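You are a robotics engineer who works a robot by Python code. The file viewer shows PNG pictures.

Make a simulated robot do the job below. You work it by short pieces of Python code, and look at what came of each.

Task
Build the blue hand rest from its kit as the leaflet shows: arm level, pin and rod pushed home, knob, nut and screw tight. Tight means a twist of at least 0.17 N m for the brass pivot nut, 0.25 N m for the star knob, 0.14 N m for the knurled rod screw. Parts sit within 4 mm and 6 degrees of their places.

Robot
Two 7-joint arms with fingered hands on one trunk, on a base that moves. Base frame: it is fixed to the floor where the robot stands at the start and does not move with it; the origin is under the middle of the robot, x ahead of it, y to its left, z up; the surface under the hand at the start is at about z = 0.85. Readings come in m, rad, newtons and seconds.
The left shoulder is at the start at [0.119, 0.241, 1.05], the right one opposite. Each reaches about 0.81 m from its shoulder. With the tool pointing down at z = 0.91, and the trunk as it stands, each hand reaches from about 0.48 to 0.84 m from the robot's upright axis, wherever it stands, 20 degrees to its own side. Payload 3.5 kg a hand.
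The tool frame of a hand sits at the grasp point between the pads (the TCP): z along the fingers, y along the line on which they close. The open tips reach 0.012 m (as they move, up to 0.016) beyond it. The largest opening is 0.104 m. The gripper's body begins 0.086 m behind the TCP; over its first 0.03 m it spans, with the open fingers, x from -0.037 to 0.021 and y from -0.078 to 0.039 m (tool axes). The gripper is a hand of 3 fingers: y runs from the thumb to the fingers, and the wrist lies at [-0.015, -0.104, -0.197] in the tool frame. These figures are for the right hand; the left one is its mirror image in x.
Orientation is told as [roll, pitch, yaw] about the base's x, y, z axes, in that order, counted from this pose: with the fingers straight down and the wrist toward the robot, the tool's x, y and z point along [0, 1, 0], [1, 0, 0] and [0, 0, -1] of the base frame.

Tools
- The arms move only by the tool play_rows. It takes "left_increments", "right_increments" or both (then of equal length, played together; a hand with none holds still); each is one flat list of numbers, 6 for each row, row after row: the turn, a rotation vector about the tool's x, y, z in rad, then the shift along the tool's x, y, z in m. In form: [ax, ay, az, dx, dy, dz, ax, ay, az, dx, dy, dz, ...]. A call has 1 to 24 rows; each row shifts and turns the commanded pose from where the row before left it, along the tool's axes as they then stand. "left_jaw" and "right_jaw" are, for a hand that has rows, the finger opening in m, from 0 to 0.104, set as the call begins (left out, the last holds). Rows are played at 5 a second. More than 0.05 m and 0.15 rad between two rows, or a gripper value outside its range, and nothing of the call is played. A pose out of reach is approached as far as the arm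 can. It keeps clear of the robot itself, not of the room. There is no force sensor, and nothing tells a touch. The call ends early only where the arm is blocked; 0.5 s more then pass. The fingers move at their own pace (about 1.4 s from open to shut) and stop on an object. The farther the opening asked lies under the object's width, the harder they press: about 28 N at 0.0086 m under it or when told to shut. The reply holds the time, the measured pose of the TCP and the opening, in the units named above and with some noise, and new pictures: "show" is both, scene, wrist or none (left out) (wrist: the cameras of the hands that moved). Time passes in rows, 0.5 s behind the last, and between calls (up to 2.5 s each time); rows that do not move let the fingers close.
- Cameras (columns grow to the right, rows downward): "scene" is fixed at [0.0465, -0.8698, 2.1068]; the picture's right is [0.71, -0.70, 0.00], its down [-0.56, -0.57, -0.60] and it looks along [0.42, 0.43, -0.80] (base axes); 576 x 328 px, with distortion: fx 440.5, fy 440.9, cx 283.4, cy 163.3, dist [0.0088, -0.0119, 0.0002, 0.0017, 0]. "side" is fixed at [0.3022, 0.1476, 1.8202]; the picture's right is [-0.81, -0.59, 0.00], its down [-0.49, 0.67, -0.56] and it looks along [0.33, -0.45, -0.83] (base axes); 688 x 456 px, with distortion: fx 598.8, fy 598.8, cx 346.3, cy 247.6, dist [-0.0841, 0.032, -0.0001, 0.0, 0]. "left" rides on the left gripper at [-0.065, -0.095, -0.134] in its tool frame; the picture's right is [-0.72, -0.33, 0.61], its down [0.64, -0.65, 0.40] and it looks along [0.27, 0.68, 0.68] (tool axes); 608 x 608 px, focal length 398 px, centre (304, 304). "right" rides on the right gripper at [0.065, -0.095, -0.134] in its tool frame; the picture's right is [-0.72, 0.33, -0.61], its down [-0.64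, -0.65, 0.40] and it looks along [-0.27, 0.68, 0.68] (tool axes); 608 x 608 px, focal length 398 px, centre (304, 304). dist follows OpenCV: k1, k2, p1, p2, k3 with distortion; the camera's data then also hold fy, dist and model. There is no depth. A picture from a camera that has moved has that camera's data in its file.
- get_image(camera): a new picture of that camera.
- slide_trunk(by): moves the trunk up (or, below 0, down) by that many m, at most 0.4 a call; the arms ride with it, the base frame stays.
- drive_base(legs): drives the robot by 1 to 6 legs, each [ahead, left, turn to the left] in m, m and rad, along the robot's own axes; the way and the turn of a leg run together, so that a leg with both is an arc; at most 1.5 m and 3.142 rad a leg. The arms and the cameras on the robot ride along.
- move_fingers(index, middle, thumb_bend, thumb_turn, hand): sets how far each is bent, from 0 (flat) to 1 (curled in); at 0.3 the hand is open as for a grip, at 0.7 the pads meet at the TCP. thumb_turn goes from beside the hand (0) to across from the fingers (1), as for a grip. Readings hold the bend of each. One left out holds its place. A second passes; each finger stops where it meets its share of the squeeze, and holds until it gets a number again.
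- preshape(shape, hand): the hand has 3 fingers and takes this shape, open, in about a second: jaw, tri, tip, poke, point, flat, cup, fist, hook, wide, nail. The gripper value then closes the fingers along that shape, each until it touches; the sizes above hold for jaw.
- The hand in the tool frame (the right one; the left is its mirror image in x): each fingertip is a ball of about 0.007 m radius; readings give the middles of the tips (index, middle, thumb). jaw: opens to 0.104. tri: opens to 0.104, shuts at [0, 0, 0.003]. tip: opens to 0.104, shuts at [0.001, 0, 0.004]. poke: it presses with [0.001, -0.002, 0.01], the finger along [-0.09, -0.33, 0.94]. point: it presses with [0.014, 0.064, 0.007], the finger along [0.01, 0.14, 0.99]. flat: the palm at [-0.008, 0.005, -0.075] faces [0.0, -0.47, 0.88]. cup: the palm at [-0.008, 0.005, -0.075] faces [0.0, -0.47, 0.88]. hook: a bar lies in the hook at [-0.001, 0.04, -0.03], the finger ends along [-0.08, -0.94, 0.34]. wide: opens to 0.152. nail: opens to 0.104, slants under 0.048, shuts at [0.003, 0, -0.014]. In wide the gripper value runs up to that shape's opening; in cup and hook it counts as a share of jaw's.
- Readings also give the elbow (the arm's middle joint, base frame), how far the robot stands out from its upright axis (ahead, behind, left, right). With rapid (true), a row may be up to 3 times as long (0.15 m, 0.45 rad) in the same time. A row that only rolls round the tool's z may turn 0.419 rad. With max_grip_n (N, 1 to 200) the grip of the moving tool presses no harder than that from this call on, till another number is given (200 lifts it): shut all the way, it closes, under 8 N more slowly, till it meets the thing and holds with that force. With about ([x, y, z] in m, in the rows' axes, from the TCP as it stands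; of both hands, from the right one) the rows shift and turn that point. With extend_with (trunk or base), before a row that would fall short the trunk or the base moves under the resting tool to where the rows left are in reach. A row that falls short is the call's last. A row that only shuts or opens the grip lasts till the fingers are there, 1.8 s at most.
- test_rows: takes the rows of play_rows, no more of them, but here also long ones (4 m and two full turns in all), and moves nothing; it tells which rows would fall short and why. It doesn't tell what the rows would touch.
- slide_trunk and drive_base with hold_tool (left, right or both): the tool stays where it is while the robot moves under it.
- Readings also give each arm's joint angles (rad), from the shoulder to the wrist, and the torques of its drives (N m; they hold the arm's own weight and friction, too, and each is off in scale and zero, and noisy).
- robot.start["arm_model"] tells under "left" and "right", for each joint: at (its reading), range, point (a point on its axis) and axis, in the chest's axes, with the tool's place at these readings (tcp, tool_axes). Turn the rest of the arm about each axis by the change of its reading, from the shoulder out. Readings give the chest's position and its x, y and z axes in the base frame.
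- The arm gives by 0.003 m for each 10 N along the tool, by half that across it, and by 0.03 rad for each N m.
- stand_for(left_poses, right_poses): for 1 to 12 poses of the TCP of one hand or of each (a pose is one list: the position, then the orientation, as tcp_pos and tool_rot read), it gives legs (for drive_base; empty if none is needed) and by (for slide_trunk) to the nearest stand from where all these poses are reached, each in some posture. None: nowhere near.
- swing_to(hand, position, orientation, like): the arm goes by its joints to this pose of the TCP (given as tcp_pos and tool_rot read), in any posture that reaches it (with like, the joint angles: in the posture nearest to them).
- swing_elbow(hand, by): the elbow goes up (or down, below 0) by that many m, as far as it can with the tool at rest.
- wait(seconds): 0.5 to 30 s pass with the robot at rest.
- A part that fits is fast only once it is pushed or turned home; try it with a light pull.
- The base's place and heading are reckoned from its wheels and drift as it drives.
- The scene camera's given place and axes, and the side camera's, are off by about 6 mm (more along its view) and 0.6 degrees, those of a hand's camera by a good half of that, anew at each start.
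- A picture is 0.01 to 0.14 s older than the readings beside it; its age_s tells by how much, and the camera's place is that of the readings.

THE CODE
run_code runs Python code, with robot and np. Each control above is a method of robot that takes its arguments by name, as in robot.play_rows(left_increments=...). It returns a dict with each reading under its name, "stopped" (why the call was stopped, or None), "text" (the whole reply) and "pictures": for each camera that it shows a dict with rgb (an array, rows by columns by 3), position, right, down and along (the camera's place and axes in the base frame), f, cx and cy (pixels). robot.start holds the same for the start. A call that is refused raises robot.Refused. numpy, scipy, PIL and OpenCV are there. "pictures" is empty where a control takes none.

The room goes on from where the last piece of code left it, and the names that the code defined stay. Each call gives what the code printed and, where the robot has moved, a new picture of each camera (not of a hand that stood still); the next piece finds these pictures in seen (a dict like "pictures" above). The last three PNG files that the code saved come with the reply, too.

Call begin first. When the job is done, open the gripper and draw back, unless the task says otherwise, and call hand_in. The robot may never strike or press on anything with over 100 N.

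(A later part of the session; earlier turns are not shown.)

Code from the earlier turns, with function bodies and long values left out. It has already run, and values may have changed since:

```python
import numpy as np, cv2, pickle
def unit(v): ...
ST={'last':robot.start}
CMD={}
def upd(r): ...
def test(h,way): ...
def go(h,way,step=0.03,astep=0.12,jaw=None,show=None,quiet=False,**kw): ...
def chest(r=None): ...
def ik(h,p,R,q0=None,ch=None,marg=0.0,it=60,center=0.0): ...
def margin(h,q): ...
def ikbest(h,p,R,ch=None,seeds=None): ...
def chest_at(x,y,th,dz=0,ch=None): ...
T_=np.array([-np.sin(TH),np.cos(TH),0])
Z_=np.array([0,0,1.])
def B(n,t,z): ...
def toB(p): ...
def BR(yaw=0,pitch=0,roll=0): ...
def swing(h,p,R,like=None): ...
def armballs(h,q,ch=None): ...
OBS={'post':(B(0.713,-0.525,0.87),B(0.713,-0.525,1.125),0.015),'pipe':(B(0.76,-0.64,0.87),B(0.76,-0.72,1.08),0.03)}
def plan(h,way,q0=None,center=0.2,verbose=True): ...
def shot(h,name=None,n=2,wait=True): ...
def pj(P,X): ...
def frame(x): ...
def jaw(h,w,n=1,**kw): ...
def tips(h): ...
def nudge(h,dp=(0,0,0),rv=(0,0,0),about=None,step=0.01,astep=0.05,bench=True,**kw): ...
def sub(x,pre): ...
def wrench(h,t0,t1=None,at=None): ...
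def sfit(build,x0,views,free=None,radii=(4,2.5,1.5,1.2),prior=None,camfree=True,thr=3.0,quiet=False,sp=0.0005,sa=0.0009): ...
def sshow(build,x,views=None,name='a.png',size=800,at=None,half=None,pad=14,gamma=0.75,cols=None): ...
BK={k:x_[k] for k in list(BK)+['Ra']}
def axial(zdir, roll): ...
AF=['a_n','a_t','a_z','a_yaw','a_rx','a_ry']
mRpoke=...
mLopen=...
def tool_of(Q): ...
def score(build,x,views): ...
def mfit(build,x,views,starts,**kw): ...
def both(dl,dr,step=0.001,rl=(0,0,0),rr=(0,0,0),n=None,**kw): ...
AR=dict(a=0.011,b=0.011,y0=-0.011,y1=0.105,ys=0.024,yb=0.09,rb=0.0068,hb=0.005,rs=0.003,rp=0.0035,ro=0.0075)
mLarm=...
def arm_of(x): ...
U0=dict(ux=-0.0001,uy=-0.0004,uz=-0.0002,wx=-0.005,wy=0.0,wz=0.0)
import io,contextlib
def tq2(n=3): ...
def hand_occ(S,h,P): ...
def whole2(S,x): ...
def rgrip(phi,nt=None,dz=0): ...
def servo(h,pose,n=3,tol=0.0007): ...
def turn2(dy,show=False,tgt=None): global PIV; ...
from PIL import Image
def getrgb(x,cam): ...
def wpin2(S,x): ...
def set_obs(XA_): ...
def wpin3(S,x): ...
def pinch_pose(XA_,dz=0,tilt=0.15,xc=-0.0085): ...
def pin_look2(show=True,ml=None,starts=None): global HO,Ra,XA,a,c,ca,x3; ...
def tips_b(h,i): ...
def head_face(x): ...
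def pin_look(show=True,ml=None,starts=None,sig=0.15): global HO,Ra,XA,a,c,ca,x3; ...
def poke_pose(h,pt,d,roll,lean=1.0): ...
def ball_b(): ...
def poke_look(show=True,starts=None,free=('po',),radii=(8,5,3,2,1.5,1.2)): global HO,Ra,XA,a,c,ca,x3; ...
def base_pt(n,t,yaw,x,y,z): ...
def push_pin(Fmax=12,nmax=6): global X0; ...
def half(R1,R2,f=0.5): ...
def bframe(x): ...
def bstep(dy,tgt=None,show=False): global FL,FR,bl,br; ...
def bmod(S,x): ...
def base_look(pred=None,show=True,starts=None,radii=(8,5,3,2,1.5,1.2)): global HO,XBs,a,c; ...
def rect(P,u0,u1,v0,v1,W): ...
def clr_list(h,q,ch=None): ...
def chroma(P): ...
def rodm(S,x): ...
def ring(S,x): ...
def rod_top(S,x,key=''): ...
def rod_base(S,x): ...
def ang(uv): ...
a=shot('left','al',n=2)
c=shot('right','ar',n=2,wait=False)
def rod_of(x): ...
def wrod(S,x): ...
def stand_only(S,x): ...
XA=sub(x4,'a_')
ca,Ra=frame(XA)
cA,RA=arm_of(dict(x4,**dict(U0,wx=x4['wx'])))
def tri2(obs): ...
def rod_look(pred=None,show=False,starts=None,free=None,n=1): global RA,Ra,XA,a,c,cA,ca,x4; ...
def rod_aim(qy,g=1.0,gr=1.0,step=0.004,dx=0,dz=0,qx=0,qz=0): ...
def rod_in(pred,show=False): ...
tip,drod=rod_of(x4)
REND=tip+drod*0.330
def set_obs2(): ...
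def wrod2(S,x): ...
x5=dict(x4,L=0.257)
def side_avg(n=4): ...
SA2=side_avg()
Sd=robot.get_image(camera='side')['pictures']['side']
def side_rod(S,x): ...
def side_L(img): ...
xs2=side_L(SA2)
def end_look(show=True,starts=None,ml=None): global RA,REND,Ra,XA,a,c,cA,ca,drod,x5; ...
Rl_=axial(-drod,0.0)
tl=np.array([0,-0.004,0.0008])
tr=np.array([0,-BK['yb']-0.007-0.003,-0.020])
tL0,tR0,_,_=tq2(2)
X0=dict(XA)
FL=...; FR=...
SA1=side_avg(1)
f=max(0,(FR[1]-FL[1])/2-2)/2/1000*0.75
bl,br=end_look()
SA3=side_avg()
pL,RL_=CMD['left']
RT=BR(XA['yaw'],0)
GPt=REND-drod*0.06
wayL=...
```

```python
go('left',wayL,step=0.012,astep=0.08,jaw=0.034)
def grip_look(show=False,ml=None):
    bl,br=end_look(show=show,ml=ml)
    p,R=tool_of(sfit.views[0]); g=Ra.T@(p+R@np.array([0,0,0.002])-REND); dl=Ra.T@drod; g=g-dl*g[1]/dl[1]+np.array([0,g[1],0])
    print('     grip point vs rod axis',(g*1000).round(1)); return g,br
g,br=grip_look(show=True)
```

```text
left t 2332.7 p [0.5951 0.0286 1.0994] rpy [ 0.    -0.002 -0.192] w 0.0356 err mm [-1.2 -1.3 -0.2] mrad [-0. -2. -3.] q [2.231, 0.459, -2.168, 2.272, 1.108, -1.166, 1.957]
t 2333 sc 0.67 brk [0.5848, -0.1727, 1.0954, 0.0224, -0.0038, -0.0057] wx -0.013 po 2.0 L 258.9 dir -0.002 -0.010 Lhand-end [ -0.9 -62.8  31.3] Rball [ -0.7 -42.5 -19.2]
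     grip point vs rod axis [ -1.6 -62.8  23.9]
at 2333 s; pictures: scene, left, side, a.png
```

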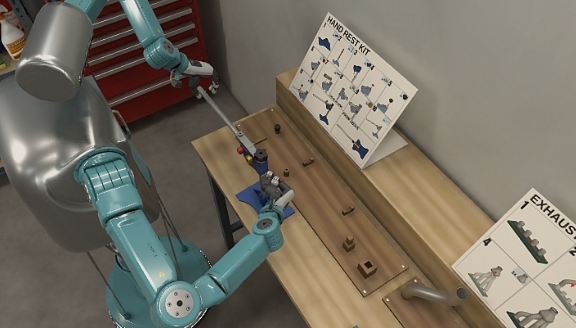

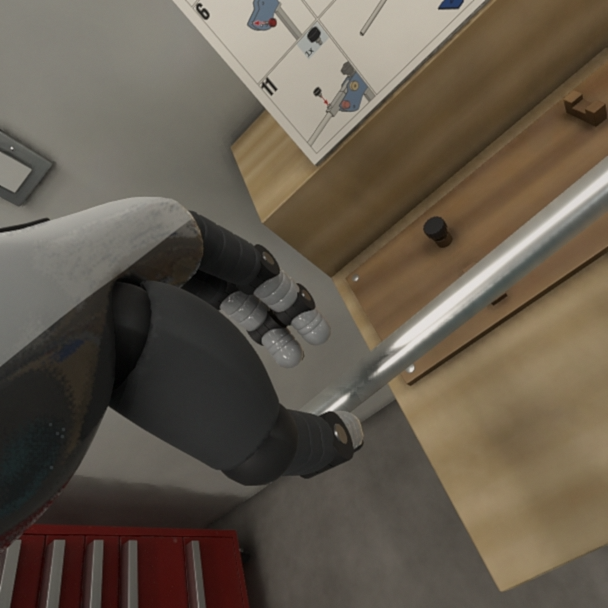

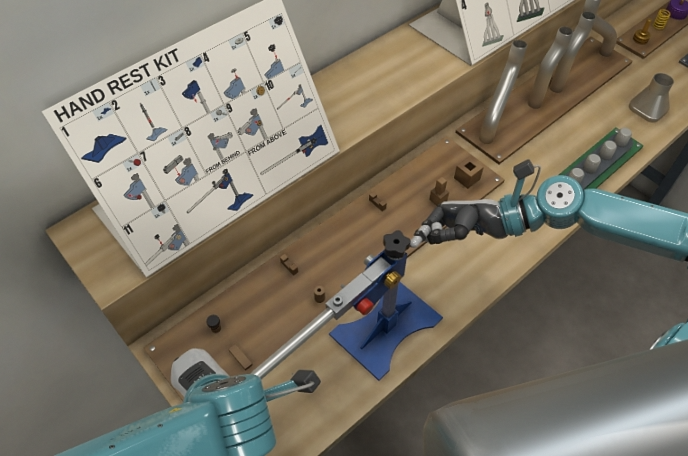

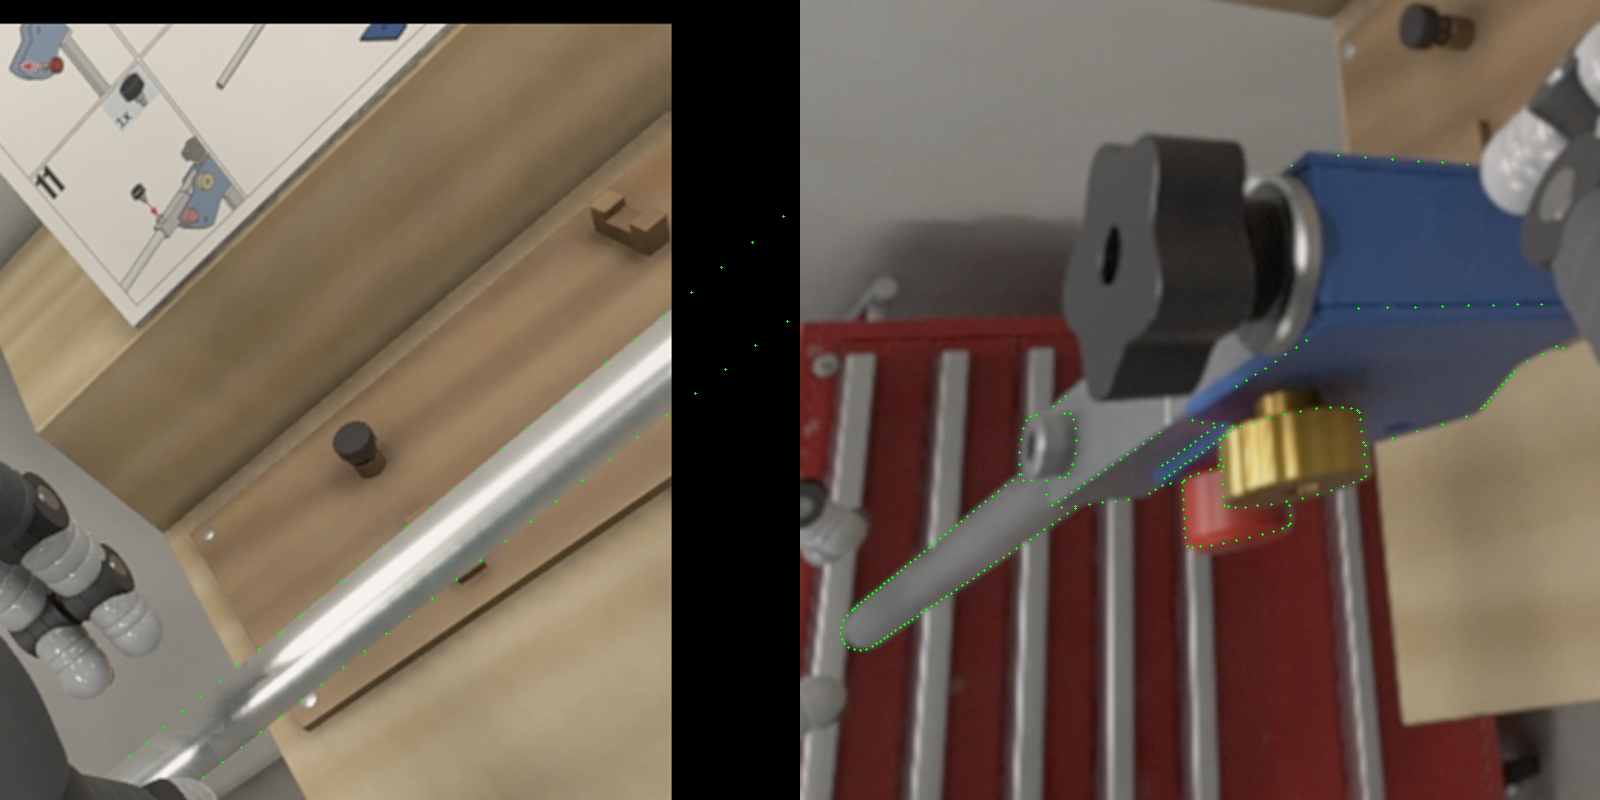

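```python
tr=np.array([0,-BK['yb']-0.007-0.003,-0.020])
both(Ra@(-g*[1,0,1]),Ra@(tr-br),step=0.004)
g,br=grip_look()
tr[1]+=0.0015
both(Ra@(-g*[1,0,1])*0.8,Ra@(tr-br)*0.9,step=0.0015)
tL0,tR0,_,_=tq2(2)
jaw('left',0.007,n=3,max_grip_n=16); tips('left')
g,br=grip_look(ml=mLarm); X0=dict(XA)
for k in range(6):
    c0_,R0_=frame(X0); drift=R0_[:,1]@(ca-c0_)
    b=np.clip(-drift*0.6-0.0002,-0.001,0.001)
    both(Ra[:,1]*(-0.0022+b),Ra[:,1]*(0.0022+b),step=0.0011)
    g,br=grip_look(ml=mLarm)
    FL=wrench('left',tL0)[:3]; FR=wrench('right',tR0)[:3]; T=np.array(ST['last']['left_fingertips'])
    print('    drift %.1f'%(drift*1000),'F',FL.round(1),FR.round(1),'w',ST['last']['left_width'],(T*1000).round(1).tolist())
    if abs(XA['yaw']-X0['yaw'])>0.03 or abs(XA['rx']+0.005)>0.015 or np.abs(g[[0,2]]).max()>0.006 or abs(br[0])>0.006 or abs(x5['wx'])>0.03 or x5['po']>0.004 or score(wrod2,x5,sfit.views)<0.4 or ST['last']['left_width']<0.009 or abs(FL[2])>4 or np.abs(T[2,0])>0.006: print('abort'); break
    if (FR[1]-FL[1])/2>12: break
f=max(0,(FR[1]-FL[1])/2-2)/2/1000*0.75
both(Ra[:,1]*f,-Ra[:,1]*f,step=0.001)
jaw('left',0.036,n=5); tips('left')
both(Z_*0.004,-Ra[:,1]*0.005,step=0.002); both(Z_*0.06+T_*0.0,-Ra[:,1]*0.02,step=0.008)
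g,br=grip_look(show=True)
```

```text
t 2335 sc 0.67 brk [0.5853, -0.1735, 1.0957, 0.0204, -0.0079, -0.0049] wx -0.012 po 1.9 L 258.9 dir -0.002 -0.010 Lhand-end [  0.6 -60.2   8.3] Rball [ -0.5 -21.1 -20.3]
     grip point vs rod axis [ -0.1 -60.2   0.9]
tri w 0.0139 [[-0.0071, 0.0118, 0.0043], [0.0088, 0.0117, 0.0026], [0.0008, -0.013, 0.0024]] [0.66, 0.67, 0.64, 1.0]
t 2339 sc 0.64 brk [0.5852, -0.1737, 1.0955, 0.0207, -0.0086, -0.0065] wx -0.011 po 1.9 L 258.9 dir -0.003 -0.010 Lhand-end [  1.  -60.2   8. ] Rball [  0.1 -20.  -20.5]
     grip point vs rod axis [  0.3 -60.1   0.7]
t 2340 sc 0.62 brk [0.5854, -0.1727, 1.0949, 0.0213, -0.0009, -0.0021] wx -0.015 po 2.0 L 259.1 dir -0.006 -0.007 Lhand-end [  1.7 -63.8   7.4] Rball [  0.  -18.9 -18.5]
     grip point vs rod axis [  0.8 -63.7  -0. ]
    drift 0.0 F [ 1.6 -4.5 -0.6] [ 1.   0.6 -0.7] w 0.0139 [[-7.1, 11.8, 4.3], [8.8, 11.7, 2.6], [0.8, -13.0, 2.4]]
t 2342 sc 0.66 brk [0.5856, -0.1742, 1.0954, 0.025, -0.0046, -0.0019] wx -0.017 po 2.1 L 258.8 dir -0.002 -0.009 Lhand-end [  0.7 -61.1   8.7] Rball [  0.1 -19.5 -19.9]
     grip point vs rod axis [  0.1 -61.    1.1]
    drift 1.1 F [  0.7 -10.8  -0.6] [-2.   6.2  1.6] w 0.0138 [[-7.1, 11.8, 4.3], [8.8, 11.7, 2.6], [1.1, -13.6, 1.7]]
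t 2343 sc 0.64 brk [0.5854, -0.1737, 1.0956, 0.0212, -0.0066, -0.0016] wx -0.018 po 2.1 L 258.9 dir -0.001 -0.009 Lhand-end [  1.1 -61.8   8.6] Rball [ -0.4 -18.2 -19.4]
     grip point vs rod axis [  0.6 -61.7   1. ]
    drift -0.4 F [  1.1 -10.9  -0.5] [-0.   7.7  0.1] w 0.0136 [[-8.0, 11.6, 3.9], [8.8, 11.7, 2.6], [1.9, -13.8, 2.7]]
t 2345 sc 0.64 brk [0.5872, -0.1729, 1.0952, 0.0272, -0.0089, -0.0007] wx -0.018 po 2.1 L 258.8 dir -0.002 -0.010 Lhand-end [  1.9 -67.2  10.4] Rball [ -0.6 -18.5 -19.5]
     grip point vs rod axis [  1.3 -67.1   2.5]
    drift 0.0 F [ 0.7 -8.1 -0.6] [ 4.  12.8 -2.3] w 0.0096 [[-8.9, 11.5, 3.9], [7.9, 12.1, 4.3], [3.3, -16.6, 2.5]]
t 2347 sc 0.63 brk [0.5877, -0.1726, 1.0955, 0.032, -0.0144, 0.0025] wx -0.009 po 2.1 L 258.9 dir -0.004 -0.009 Lhand-end [  2.1 -70.8   8.9] Rball [ -0.9 -18.7 -19.3]
     grip point vs rod axis [  1.4 -70.6   1.6]
    drift 0.8 F [ 0.8 -8.6 -1.4] [ 2.3 12.8 -4.7] w 0.0095 [[-8.9, 11.5, 3.9], [7.5, 12.0, 3.7], [2.8, -15.9, 4.1]]
t 2348 sc 0.62 brk [0.5882, -0.1708, 1.0953, 0.0357, -0.0156, 0.0018] wx -0.009 po 2.2 L 258.9 dir -0.003 -0.009 Lhand-end [  2.3 -74.7   8.6] Rball [  0.2 -17.5 -19.3]
     grip point vs rod axis [  1.7 -74.5   1.2]
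    drift 1.1 F [ 0.5 -9.4 -0.6] [ 6.7 14.9 -5.2] w 0.0085 [[-8.9, 11.5, 3.9], [9.4, 12.1, 4.8], [3.9, -17.7, 4.0]]
abort
tri w 0.0337 [[-0.0095, 0.0242, 0.0038], [0.0082, 0.0255, 0.0045], [0.0007, -0.026, 0.0032]] [0.56, 0.56, 0.58, 1.0]
t 2355 sc 0.65 brk [0.5877, -0.1711, 1.0955, 0.0379, -0.0104, -0.007] wx -0.006 po 2.2 L 258.8 dir -0.001 -0.010 Lhand-end [  3.4 -73.5  70.6] Rball [ -3.  -41.8 -18.1]
     grip point vs rod axis [  2.8 -73.4  63.4]
at 2355 s; pictures: scene, right, left, side, a.png
```

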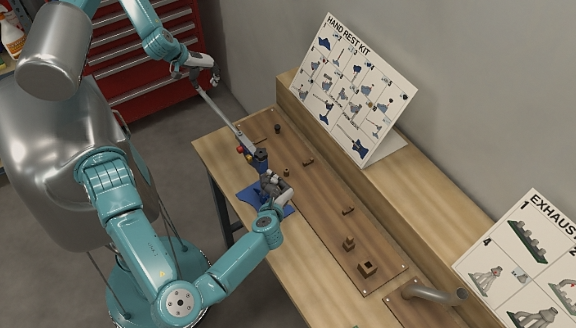

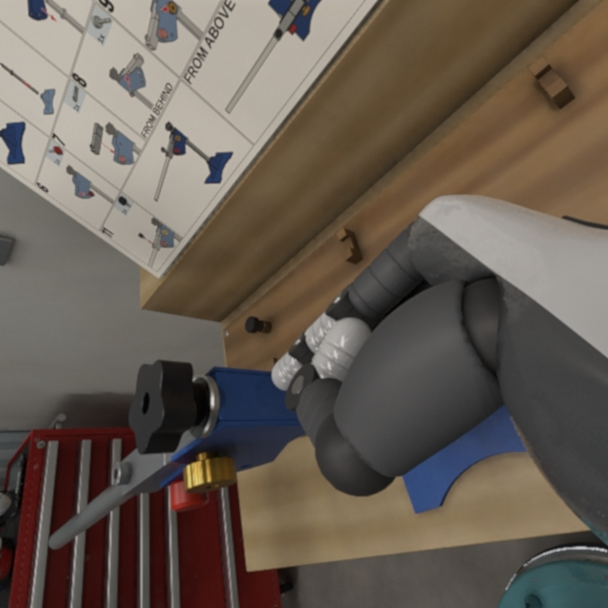

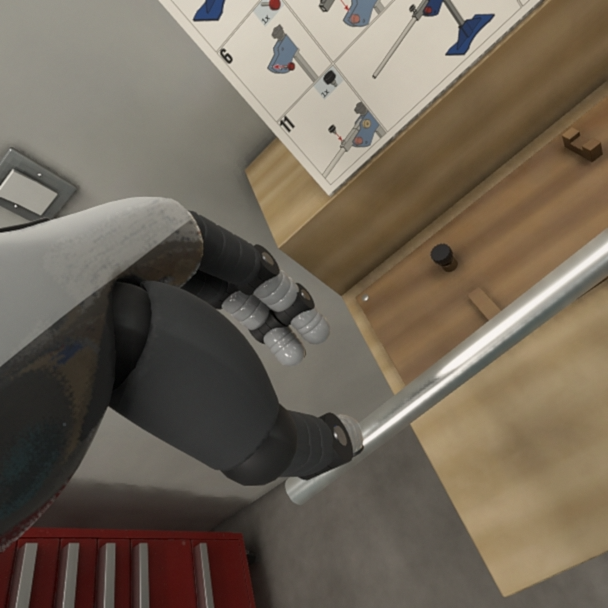

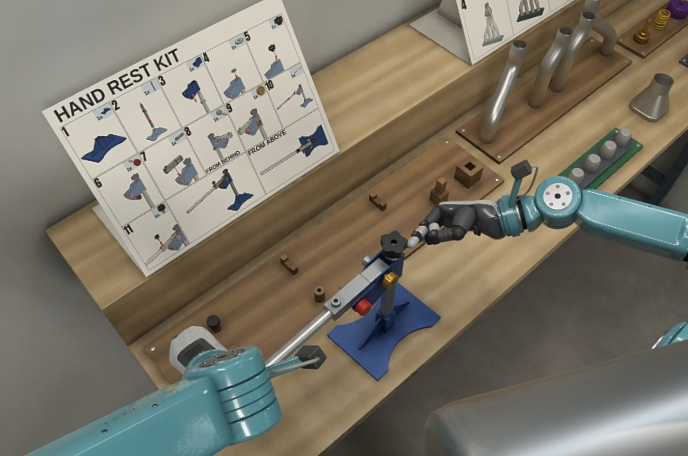

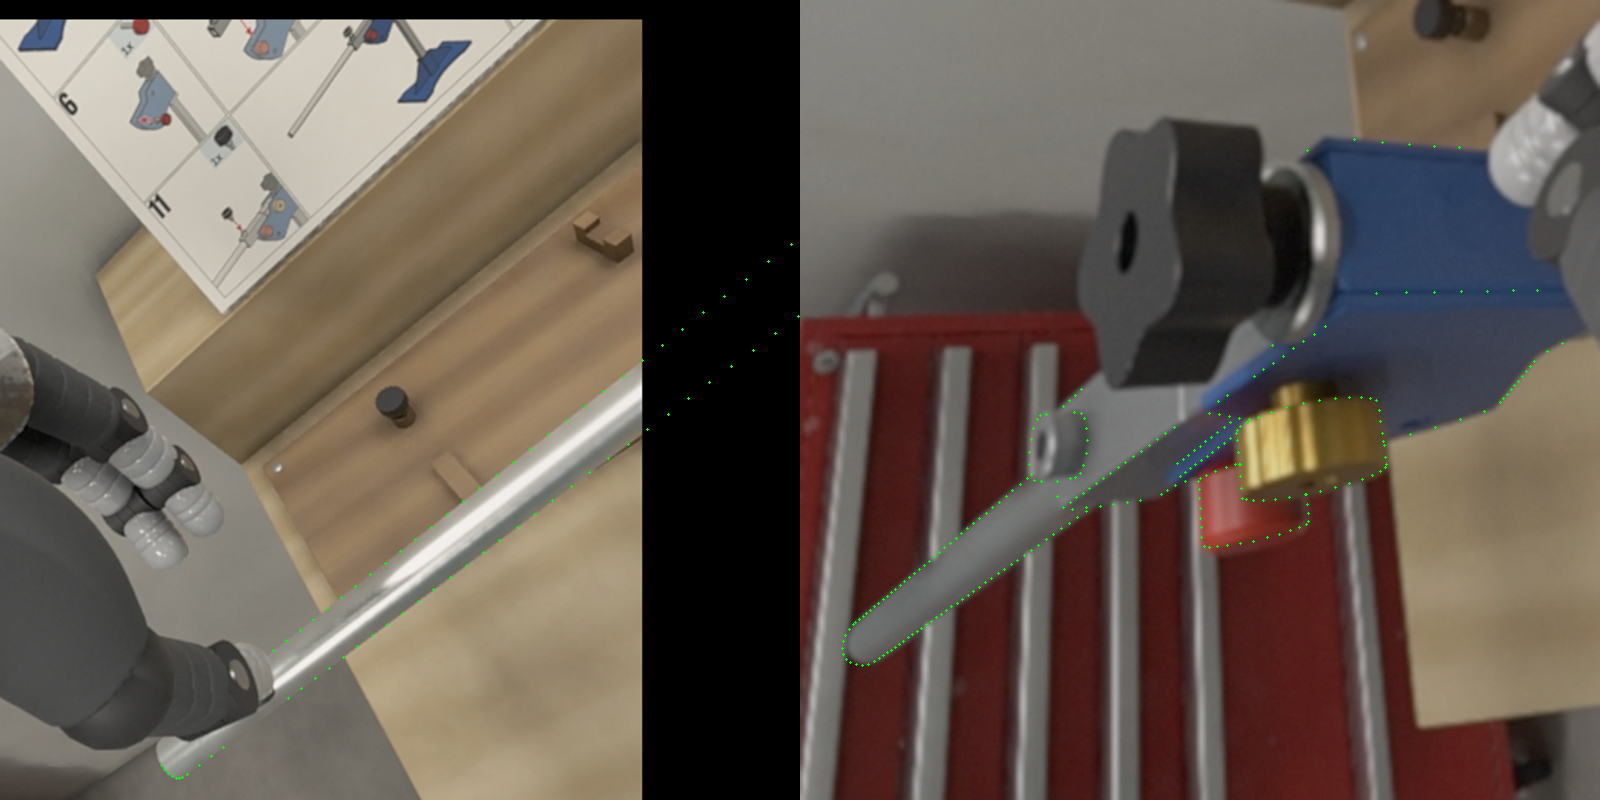

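```python
import inspect
r=robot.wait(seconds=0.5)
print(r['text'])
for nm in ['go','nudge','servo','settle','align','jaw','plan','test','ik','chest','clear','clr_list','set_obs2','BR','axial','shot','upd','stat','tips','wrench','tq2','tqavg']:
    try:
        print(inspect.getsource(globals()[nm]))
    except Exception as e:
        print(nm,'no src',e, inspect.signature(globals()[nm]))
```

```text
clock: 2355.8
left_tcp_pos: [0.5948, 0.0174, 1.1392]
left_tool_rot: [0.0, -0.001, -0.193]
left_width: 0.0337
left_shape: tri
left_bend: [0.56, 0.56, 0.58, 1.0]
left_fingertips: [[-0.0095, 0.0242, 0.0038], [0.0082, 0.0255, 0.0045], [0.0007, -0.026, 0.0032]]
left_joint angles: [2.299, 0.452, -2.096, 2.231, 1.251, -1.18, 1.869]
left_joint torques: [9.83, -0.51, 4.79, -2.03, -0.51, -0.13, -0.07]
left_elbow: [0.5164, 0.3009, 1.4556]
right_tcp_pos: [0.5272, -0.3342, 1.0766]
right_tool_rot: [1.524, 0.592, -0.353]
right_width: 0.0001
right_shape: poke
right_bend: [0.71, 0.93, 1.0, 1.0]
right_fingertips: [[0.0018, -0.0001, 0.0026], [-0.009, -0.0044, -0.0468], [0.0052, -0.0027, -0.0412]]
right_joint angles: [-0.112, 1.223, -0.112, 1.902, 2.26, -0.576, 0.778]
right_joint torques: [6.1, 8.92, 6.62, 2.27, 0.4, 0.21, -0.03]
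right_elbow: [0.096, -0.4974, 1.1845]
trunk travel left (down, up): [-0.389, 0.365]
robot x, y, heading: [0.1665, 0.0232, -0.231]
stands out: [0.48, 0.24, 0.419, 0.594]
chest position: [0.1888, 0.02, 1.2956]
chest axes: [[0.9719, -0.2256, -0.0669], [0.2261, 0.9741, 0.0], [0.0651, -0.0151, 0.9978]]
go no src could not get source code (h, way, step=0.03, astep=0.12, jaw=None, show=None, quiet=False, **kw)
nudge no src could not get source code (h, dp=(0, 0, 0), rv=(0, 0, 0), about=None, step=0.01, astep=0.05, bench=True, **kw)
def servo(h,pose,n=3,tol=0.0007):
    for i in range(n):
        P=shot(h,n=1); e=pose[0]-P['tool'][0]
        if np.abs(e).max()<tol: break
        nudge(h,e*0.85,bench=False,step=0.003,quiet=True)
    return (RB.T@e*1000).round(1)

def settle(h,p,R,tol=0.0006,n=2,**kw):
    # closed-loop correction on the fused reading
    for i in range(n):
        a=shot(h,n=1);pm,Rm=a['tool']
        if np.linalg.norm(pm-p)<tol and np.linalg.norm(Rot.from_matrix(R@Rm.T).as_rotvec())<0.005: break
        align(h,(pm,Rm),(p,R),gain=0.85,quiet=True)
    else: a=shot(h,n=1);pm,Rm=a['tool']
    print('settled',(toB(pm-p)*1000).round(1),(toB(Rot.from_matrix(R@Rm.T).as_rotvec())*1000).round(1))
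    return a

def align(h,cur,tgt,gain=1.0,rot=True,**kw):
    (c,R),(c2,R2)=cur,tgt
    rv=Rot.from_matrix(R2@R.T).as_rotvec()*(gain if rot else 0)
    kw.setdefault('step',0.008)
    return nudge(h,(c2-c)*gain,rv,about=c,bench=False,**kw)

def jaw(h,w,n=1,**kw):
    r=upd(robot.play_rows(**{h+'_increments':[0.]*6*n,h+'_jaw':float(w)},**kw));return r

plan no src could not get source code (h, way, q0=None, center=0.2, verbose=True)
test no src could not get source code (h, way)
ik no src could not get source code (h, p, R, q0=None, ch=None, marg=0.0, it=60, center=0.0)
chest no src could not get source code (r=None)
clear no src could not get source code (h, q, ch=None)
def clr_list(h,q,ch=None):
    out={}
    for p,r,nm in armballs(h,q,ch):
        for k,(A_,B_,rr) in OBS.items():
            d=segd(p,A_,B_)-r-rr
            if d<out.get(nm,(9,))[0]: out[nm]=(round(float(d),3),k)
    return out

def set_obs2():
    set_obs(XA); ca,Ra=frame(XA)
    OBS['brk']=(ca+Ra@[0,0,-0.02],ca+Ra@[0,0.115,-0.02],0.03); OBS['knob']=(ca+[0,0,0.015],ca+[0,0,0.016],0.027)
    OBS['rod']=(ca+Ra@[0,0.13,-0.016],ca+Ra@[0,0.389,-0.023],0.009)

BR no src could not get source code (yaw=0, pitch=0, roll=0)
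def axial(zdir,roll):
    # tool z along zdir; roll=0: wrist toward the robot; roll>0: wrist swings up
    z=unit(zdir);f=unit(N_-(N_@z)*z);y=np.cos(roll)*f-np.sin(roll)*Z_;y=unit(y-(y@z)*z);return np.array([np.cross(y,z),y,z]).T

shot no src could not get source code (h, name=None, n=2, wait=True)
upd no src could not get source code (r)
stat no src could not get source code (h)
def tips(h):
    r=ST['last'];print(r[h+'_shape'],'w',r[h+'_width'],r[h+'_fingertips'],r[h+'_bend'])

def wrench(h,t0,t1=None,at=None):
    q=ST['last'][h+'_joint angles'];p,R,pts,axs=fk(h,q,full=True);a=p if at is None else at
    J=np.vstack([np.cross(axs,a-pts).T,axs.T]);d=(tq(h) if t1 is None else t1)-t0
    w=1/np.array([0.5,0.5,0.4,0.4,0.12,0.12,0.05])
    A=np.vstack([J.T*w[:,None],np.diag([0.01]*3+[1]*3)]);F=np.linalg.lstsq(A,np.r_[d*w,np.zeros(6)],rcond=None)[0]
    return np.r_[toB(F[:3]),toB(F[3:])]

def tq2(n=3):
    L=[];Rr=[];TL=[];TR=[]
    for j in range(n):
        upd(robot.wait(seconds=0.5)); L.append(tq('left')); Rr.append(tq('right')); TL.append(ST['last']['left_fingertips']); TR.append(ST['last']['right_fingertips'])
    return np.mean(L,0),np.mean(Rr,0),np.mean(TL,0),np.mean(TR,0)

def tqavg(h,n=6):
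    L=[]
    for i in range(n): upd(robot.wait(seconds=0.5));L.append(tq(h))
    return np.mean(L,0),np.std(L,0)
at 2356 s; pictures: scene, side
```

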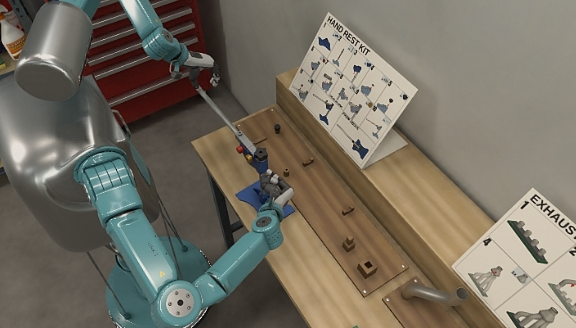

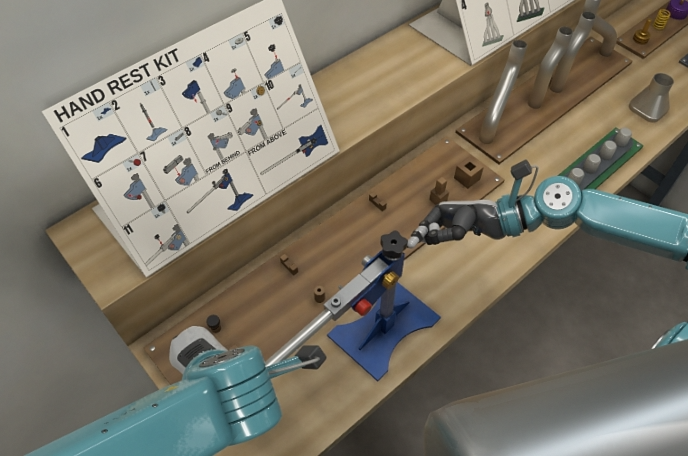

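```python
upd(robot.wait(seconds=0.5))
ch=chest(); print(ch)
q0=np.array(ST['last']['left_joint angles'])
o=ik('left',B(0.784,0.054,0.89),BR(-1.2),q0); print(o)
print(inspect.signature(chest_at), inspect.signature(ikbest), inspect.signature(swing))
for p,r_,nm in armballs('left',q0): print(nm,toB(p).round(3),r_)
print(margin('left',q0))
print([ (j['range']) for j in robot.start['arm_model']['left']['joints']] if 'joints' in robot.start['arm_model']['left'] else robot.start['arm_model']['left'])
```

```text
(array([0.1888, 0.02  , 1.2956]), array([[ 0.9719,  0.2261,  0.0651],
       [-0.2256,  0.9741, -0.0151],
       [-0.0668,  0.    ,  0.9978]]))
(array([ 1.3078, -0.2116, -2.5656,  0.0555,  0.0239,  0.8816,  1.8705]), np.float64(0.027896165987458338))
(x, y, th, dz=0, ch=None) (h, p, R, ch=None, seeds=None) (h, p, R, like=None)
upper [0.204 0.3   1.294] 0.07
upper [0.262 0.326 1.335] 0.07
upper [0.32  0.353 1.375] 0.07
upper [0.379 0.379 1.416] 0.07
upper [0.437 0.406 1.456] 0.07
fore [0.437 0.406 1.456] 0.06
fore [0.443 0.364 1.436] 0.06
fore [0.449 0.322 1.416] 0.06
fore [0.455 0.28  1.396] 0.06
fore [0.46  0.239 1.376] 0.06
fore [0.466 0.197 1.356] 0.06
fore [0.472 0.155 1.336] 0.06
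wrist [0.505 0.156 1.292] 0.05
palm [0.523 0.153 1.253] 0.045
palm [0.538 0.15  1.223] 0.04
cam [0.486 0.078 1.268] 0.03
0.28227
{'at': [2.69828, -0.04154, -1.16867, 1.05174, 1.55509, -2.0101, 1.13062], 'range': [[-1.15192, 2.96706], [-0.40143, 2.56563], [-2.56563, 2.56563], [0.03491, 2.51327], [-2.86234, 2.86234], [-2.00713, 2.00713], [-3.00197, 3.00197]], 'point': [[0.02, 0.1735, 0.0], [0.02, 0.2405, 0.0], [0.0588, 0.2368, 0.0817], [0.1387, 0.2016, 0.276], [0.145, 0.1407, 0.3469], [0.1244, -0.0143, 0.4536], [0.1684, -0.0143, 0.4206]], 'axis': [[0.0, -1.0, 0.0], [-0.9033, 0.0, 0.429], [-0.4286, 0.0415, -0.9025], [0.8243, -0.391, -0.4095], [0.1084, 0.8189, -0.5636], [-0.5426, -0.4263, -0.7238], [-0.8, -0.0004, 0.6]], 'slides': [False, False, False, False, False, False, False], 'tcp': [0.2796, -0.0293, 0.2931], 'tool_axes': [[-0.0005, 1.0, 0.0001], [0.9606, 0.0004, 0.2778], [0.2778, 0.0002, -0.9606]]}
at 2356 s; pictures: scene, side
```

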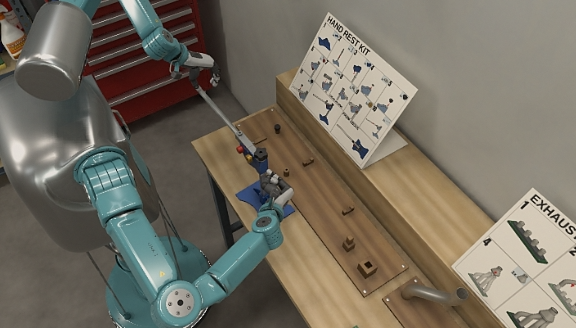

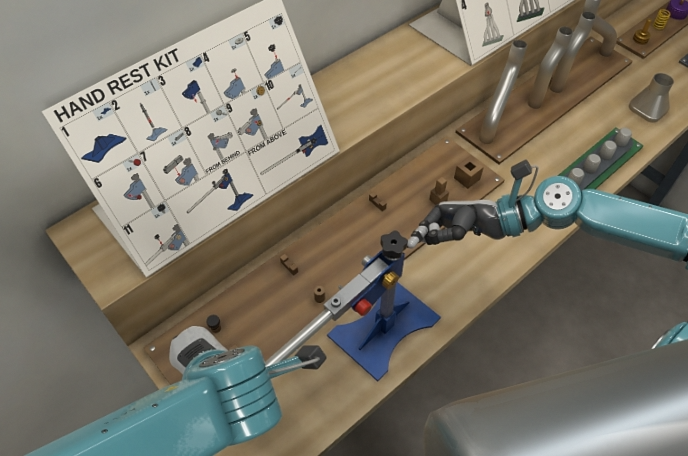

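```python
set_obs2()
OBS['leaf']=(B(0.865,0.12,1.01),B(0.865,-0.25,1.01),0.005)
OBS['leaf2']=(B(0.90,0.12,1.10),B(0.90,-0.25,1.10),0.005)
ch0=chest()
res=[]
qs=[np.array([1.6,0.6,-1.6,1.2,1.2,-0.8,1.0]),np.array([2.0,0.4,-2.0,1.5,1.2,-1.0,0.5]),q0]
for dn in (0,0.04,0.08):
  for dt in (-0.1,0,0.1):
    for dz in (-0.05,0,0.08):
      ch=(ch0[0]+B(dn,dt,dz)-B(0,0,0),ch0[1])
      for yaw in (0.4,0,-0.4,-0.7,-1.0,-1.3,-1.6):
        best=None
        for s in qs[:2]:
            q,e=ik('left',B(0.7843,0.0543,0.894),BR(yaw),s,ch)
            if e<1e-3:
                cl=clr_list('left',q,ch); m=min(v[0] for v in cl.values())
                el=toB(armballs('left',q,ch)[4][0])
                if best is None or m>best[0]: best=(m,margin('left',q),el.round(2),min(cl.items(),key=lambda kv:kv[1][0]))
        if best: res.append((dn,dt,dz,yaw)+best)
res.sort(key=lambda r:-r[4])
for r_ in res[:40]: print(r_)
```

```text
(0.08, -0.1, 0.08, -0.7, 0.054, np.float64(0.36045737525375054), array([0.56, 0.27, 1.28]), ('fore', (0.054, 'rod')))
(0.08, -0.1, 0, -1.0, 0.05, np.float64(0.5668026010862104), array([0.56, 0.31, 1.23]), ('palm', (0.05, 'leaf')))
(0.08, -0.1, 0.08, -1.0, 0.05, np.float64(0.6813940611818976), array([0.55, 0.28, 1.25]), ('palm', (0.05, 'leaf')))
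(0.08, 0, -0.05, -1.0, 0.05, np.float64(0.6354198418894756), array([0.58, 0.35, 1.2 ]), ('palm', (0.05, 'leaf')))
(0.08, 0, 0, -1.0, 0.05, np.float64(0.579443442972297), array([0.58, 0.33, 1.22]), ('palm', (0.05, 'leaf')))
(0.08, 0, 0.08, -0.7, 0.05, np.float64(0.4495570781562459), array([0.56, 0.3 , 1.26]), ('fore', (0.05, 'rod')))
(0.08, 0, 0.08, -1.0, 0.05, np.float64(0.5121243846504974), array([0.55, 0.3 , 1.23]), ('fore', (0.05, 'rod')))
(0.08, 0, 0, -0.7, 0.048, np.float64(0.5435766800591568), array([0.58, 0.33, 1.23]), ('fore', (0.048, 'rod')))
(0.08, 0.1, -0.05, -1.0, 0.047, np.float64(0.3732023182610144), array([0.58, 0.36, 1.18]), ('fore', (0.047, 'rod')))
(0.08, -0.1, 0, -0.7, 0.046, np.float64(0.4830392036178002), array([0.56, 0.31, 1.24]), ('fore', (0.046, 'rod')))
(0.08, 0.1, 0, -1.0, 0.045, np.float64(0.30839434980077984), array([0.57, 0.34, 1.2 ]), ('fore', (0.045, 'rod')))
(0.08, -0.1, -0.05, -1.0, 0.044, np.float64(0.6057481518606964), array([0.56, 0.33, 1.21]), ('fore', (0.044, 'rod')))
(0.08, 0, -0.05, -0.7, 0.043, np.float64(0.591740725885944), array([0.58, 0.35, 1.21]), ('fore', (0.043, 'rod')))
(0.08, 0.1, 0, -0.7, 0.04, np.float64(0.3063867870148299), array([0.57, 0.34, 1.21]), ('fore', (0.04, 'rod')))
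(0.08, -0.1, -0.05, -0.7, 0.039, np.float64(0.5390316685048755), array([0.56, 0.33, 1.22]), ('fore', (0.039, 'rod')))
(0.08, 0.1, -0.05, -0.7, 0.039, np.float64(0.3620882741196272), array([0.58, 0.36, 1.19]), ('fore', (0.039, 'rod')))
(0.04, -0.1, 0.08, -0.7, 0.038, np.float64(0.5029159015174587), array([0.52, 0.25, 1.26]), ('fore', (0.038, 'rod')))
(0.08, -0.1, 0.08, -0.4, 0.037, np.float64(0.5277566519729695), array([0.55, 0.28, 1.26]), ('fore', (0.037, 'rod')))
(0.08, 0, 0.08, -0.4, 0.036, np.float64(0.48740334896455817), array([0.56, 0.3 , 1.25]), ('fore', (0.036, 'rod')))
(0.04, -0.1, 0, -0.7, 0.035, np.float64(0.5151515899976431), array([0.53, 0.29, 1.24]), ('fore', (0.035, 'rod')))
(0.08, 0, 0, -0.4, 0.035, np.float64(0.5631478014538609), array([0.58, 0.33, 1.23]), ('fore', (0.035, 'rod')))
(0.04, -0.1, 0.08, -1.0, 0.034, np.float64(0.5188533115009976), array([0.51, 0.23, 1.23]), ('fore', (0.034, 'rod')))
(0.08, -0.1, -0.05, -1.3, 0.034, np.float64(0.7868877084550527), array([0.56, 0.31, 1.19]), ('palm', (0.034, 'leaf')))
(0.08, -0.1, 0, -1.3, 0.034, np.float64(0.8479887463913345), array([0.55, 0.3 , 1.18]), ('fore', (0.034, 'rod')))
(0.08, -0.1, 0.08, -1.3, 0.034, np.float64(0.6655579796865182), array([0.54, 0.25, 1.22]), ('palm', (0.034, 'leaf')))
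(0.08, 0, -0.05, -1.3, 0.034, np.float64(0.6552979303061297), array([0.57, 0.34, 1.16]), ('palm', (0.034, 'leaf')))
(0.08, 0, 0, -1.3, 0.034, np.float64(0.5926743910435224), array([0.56, 0.32, 1.18]), ('palm', (0.034, 'leaf')))
(0.08, 0, 0.08, -1.3, 0.034, np.float64(0.34489148761713107), array([0.54, 0.25, 1.22]), ('palm', (0.034, 'leaf')))
(0.08, 0.1, -0.05, -1.3, 0.034, np.float64(0.3131769612961723), array([0.57, 0.34, 1.16]), ('palm', (0.034, 'leaf')))
(0.08, 0.1, 0, -1.3, 0.034, np.float64(0.18150402671281515), array([0.55, 0.3 , 1.18]), ('palm', (0.034, 'leaf')))
(0.08, -0.1, 0, -0.4, 0.033, np.float64(0.5407273806451594), array([0.56, 0.31, 1.24]), ('fore', (0.033, 'rod')))
(0.08, 0, -0.05, -0.4, 0.033, np.float64(0.5867633287815406), array([0.58, 0.34, 1.21]), ('fore', (0.033, 'rod')))
(0.08, 0.1, 0.08, -0.7, 0.033, np.float64(0.11963169528119288), array([0.52, 0.29, 1.23]), ('fore', (0.033, 'rod')))
(0.04, 0, 0, -0.7, 0.032, np.float64(0.5340585221721917), array([0.54, 0.31, 1.22]), ('fore', (0.032, 'rod')))
(0.04, 0, 0.08, -0.7, 0.031, np.float64(0.368293944409063), array([0.51, 0.26, 1.24]), ('fore', (0.031, 'rod')))
(0.04, -0.1, 0, -1.0, 0.03, np.float64(0.762639106910028), array([0.52, 0.28, 1.21]), ('fore', (0.03, 'rod')))
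(0.04, 0, 0, -1.0, 0.03, np.float64(0.5173105589222708), array([0.53, 0.3 , 1.2 ]), ('fore', (0.03, 'rod')))
(0.04, -0.1, 0.08, -0.4, 0.029, np.float64(0.5006489323077163), array([0.52, 0.25, 1.26]), ('fore', (0.029, 'rod')))
(0.08, -0.1, -0.05, -0.4, 0.029, np.float64(0.55353613126776), array([0.56, 0.32, 1.22]), ('fore', (0.029, 'rod')))
(0.08, 0.1, -0.05, -0.4, 0.029, np.float64(0.30977075057698916), array([0.58, 0.34, 1.19]), ('fore', (0.029, 'rod')))
at 2356 s; pictures: none, as the robot has not moved
```

```python
CMD['left']=shot('left',n=1)['tool']; CMD['right']=shot('right',n=1)['tool']
nudge('right',(0,-0.05,0),step=0.02)
nudge('left',(0,0.02,0.06),step=0.02)
S=robot.get_image(camera='scene')['pictures']['scene']
x,y,th=ST['last']['robot x, y, heading']
c=np.array([x,y,0.0]); print(toB(c))
im=Image.fromarray(S['rgb']).resize((576*3,328*3),Image.BICUBIC)
from PIL import ImageDraw
d=ImageDraw.Draw(im)
for z in (0.0,0.15):
  for a_ in np.linspace(0,6.28,60):
    u=pj(S,c+[0.24*np.cos(a_),0.24*np.sin(a_),z])*3; d.ellipse([u[0]-1,u[1]-1,u[0]+1,u[1]+1],fill=(255,255,0) if z else (255,0,0))
for t in np.linspace(-0.8,0.2,40):
  for z in (0,0.85):
    u=pj(S,B(0.4915,t,z))*3; d.ellipse([u[0]-1,u[1]-1,u[0]+1,u[1]+1],fill=(0,255,0))
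im.crop((0,0,1100,984)).save('a.png')
print(side_L(side_avg()))
```

```text
right t 2358.3 p [ 0.5168 -0.3805  1.0754] rpy [ 1.526  0.595 -0.353] w 0.0001 err mm [ 0.1  1.9 -2. ] mrad [ 2.  2. -2.] q [-0.192, 1.199, 0.04, 1.763, 2.346, -0.747, 0.667]
left t 2359.6 p [0.6001 0.0388 1.1997] rpy [ 0.    -0.001 -0.193] w 0.0337 err mm [1.1 1.5 0.6] mrad [-0. -0. -1.] q [2.435, 0.562, -2.04, 2.211, 1.44, -1.206, 1.674]
[0.1578 0.0579 0.    ]
Traceback (most recent call last):
  File "code376", line 13, in <module>
    u=pj(S,c+[0.24*np.cos(a_),0.24*np.sin(a_),z])*3; d.ellipse([u[0]-1,u[1]-1,u[0]+1,u[1]+1],fill=(255,255,0) if z else (255,0,0))
                                                                       ~^^^
IndexError: index 1 is out of bounds for axis 0 with size 1
at 2360 s; pictures: scene, right, left, side
```

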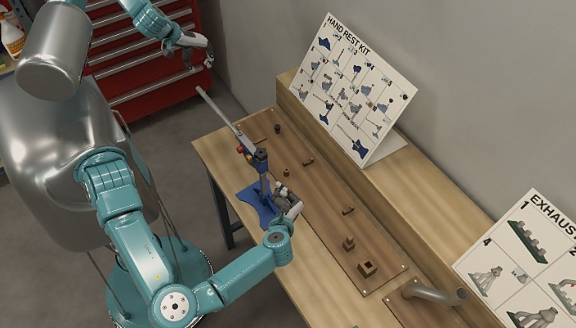

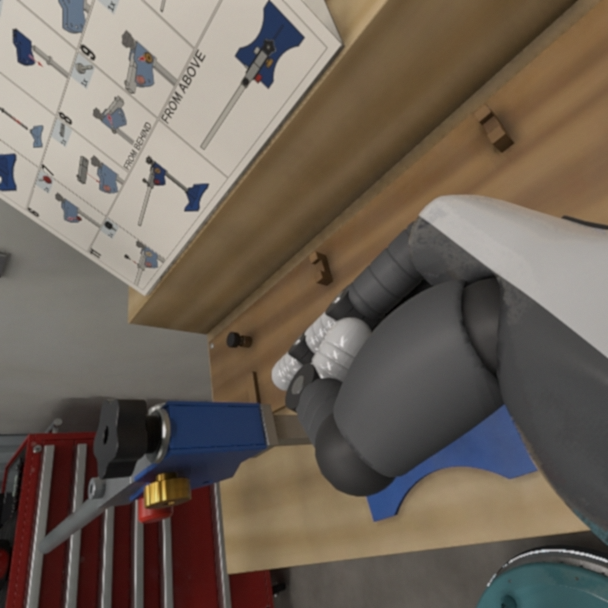

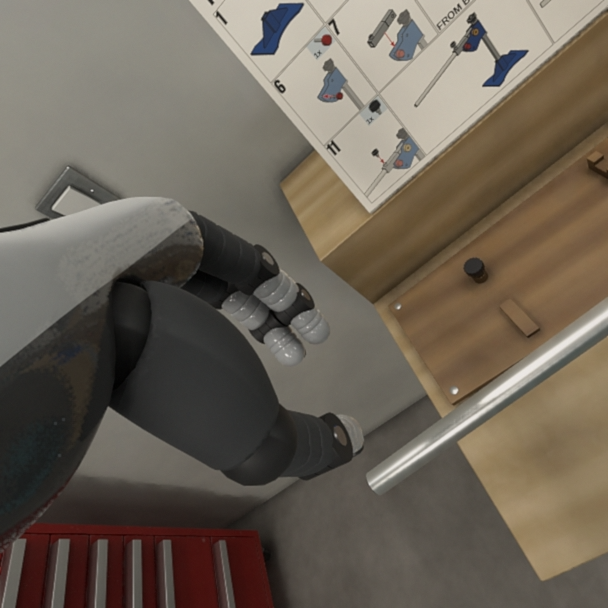

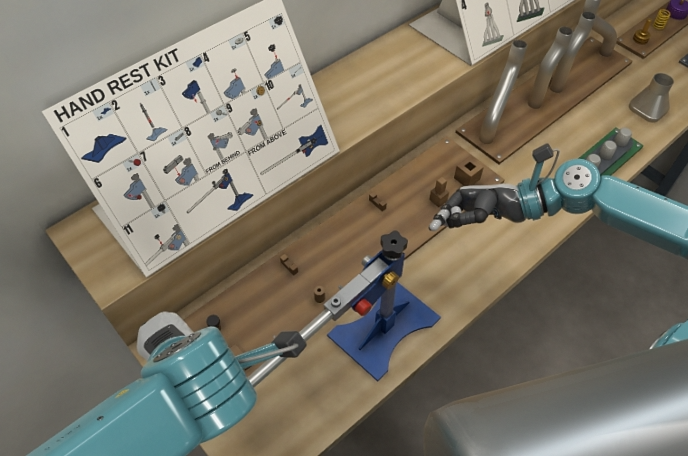

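```python
im=Image.fromarray(S['rgb']).resize((576*3,328*3),Image.BICUBIC)
d=ImageDraw.Draw(im)
for z in (0.0,0.15):
  for a_ in np.linspace(0,6.28,60):
    u=pj(S,c+[0.24*np.cos(a_),0.24*np.sin(a_),z]).ravel()*3; d.ellipse([u[0]-1,u[1]-1,u[0]+1,u[1]+1],fill=(255,255,0) if z else (255,0,0))
for t in np.linspace(-0.8,0.2,40):
  for z in (0,0.85):
    u=pj(S,B(0.4915,t,z)).ravel()*3; d.ellipse([u[0]-1,u[1]-1,u[0]+1,u[1]+1],fill=(0,255,0))
im.crop((0,0,1100,984)).save('a.png')
ch0=chest()
for dn,dt,dz in [(0.05,-0.11,0.05),(0.05,-0.07,0.05),(0.05,-0.11,0.12),(0.0,-0.11,0.05),(0.0,-0.15,0.1),(0.05,-0.15,0.1)]:
    ch=(ch0[0]+B(dn,dt,dz)-B(0,0,0),ch0[1]); out=[]
    q=np.array(ST['last']['left_joint angles'])
    for yaw in (0.6,0.3,0,-0.5,-1,-1.5,-2,-2.3):
        q,e=ik('left',B(0.583,-0.054,1.118),BR(yaw),q,ch,center=0.2)
        out.append((yaw,round(e,3),round(float(margin('left',q)),2)))
    q,e=ik('left',B(0.7843,0.0543,0.894),BR(-0.75),qs[0],ch)
    print(dn,dt,dz,out,'pick',round(e,4),clr_list('left',q,ch))
```

```text
0.05 -0.11 0.05 [(0.6, np.float64(0.0), 0.36), (0.3, np.float64(0.0), 0.39), (0, np.float64(0.0), 0.34), (-0.5, np.float64(0.0), 0.27), (-1, np.float64(0.0), 0.34), (-1.5, np.float64(0.0), 0.52), (-2, np.float64(0.0), 0.76), (-2.3, np.float64(0.0), 0.59)] pick 0.0 {'upper': (0.102, 'rod'), 'fore': (0.034, 'rod'), 'wrist': (0.073, 'leaf'), 'palm': (0.062, 'leaf'), 'cam': (0.069, 'rod')}
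0.05 -0.07 0.05 [(0.6, np.float64(0.0), 0.24), (0.3, np.float64(0.0), 0.35), (0, np.float64(0.0), 0.45), (-0.5, np.float64(0.0), 0.38), (-1, np.float64(0.0), 0.43), (-1.5, np.float64(0.0), 0.6), (-2, np.float64(0.0), 0.72), (-2.3, np.float64(0.0), 0.6)] pick 0.0 {'upper': (0.104, 'rod'), 'fore': (0.036, 'rod'), 'wrist': (0.073, 'leaf'), 'palm': (0.062, 'leaf'), 'cam': (0.069, 'rod')}
0.05 -0.11 0.12 [(0.6, np.float64(0.0), 0.28), (0.3, np.float64(0.0), 0.3), (0, np.float64(0.0), 0.38), (-0.5, np.float64(0.0), 0.33), (-1, np.float64(0.0), 0.4), (-1.5, np.float64(0.0), 0.58), (-2, np.float64(0.0), 0.82), (-2.3, np.float64(0.0), 0.64)] pick 0.0 {'upper': (0.115, 'rod'), 'fore': (0.034, 'rod'), 'wrist': (0.073, 'leaf'), 'palm': (0.062, 'leaf'), 'cam': (0.069, 'rod')}
0.0 -0.11 0.05 [(0.6, np.float64(0.0), 0.37), (0.3, np.float64(0.0), 0.41), (0, np.float64(0.0), 0.5), (-0.5, np.float64(0.0), 0.44), (-1, np.float64(0.0), 0.54), (-1.5, np.float64(0.0), 0.74), (-2, np.float64(0.0), 0.67), (-2.3, np.float64(0.0), 0.5)] pick 0.0 {'upper': (0.093, 'rod'), 'fore': (0.014, 'rod'), 'wrist': (0.073, 'leaf'), 'palm': (0.062, 'leaf'), 'cam': (0.069, 'rod')}
0.0 -0.15 0.1 [(0.6, np.float64(0.0), 0.33), (0.3, np.float64(0.0), 0.37), (0, np.float64(0.0), 0.43), (-0.5, np.float64(0.0), 0.4), (-1, np.float64(0.0), 0.51), (-1.5, np.float64(0.0), 0.72), (-2, np.float64(0.0), 0.71), (-2.3, np.float64(0.0), 0.53)] pick 0.0232 {'upper': (0.119, 'rod'), 'fore': (0.008, 'rod'), 'wrist': (0.086, 'rod'), 'palm': (0.084, 'leaf'), 'cam': (0.051, 'rod')}
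0.05 -0.15 0.1 [(0.6, np.float64(0.0), 0.3), (0.3, np.float64(0.0), 0.31), (0, np.float64(0.0), 0.27), (-0.5, np.float64(0.0), 0.22), (-1, np.float64(0.0), 0.31), (-1.5, np.float64(0.0), 0.5), (-2, np.float64(0.0), 0.73), (-2.3, np.float64(0.0), 0.61)] pick 0.0 {'upper': (0.111, 'rod'), 'fore': (0.033, 'rod'), 'wrist': (0.073, 'leaf'), 'palm': (0.062, 'leaf'), 'cam': (0.069, 'rod')}
at 2360 s; pictures: a.png
```

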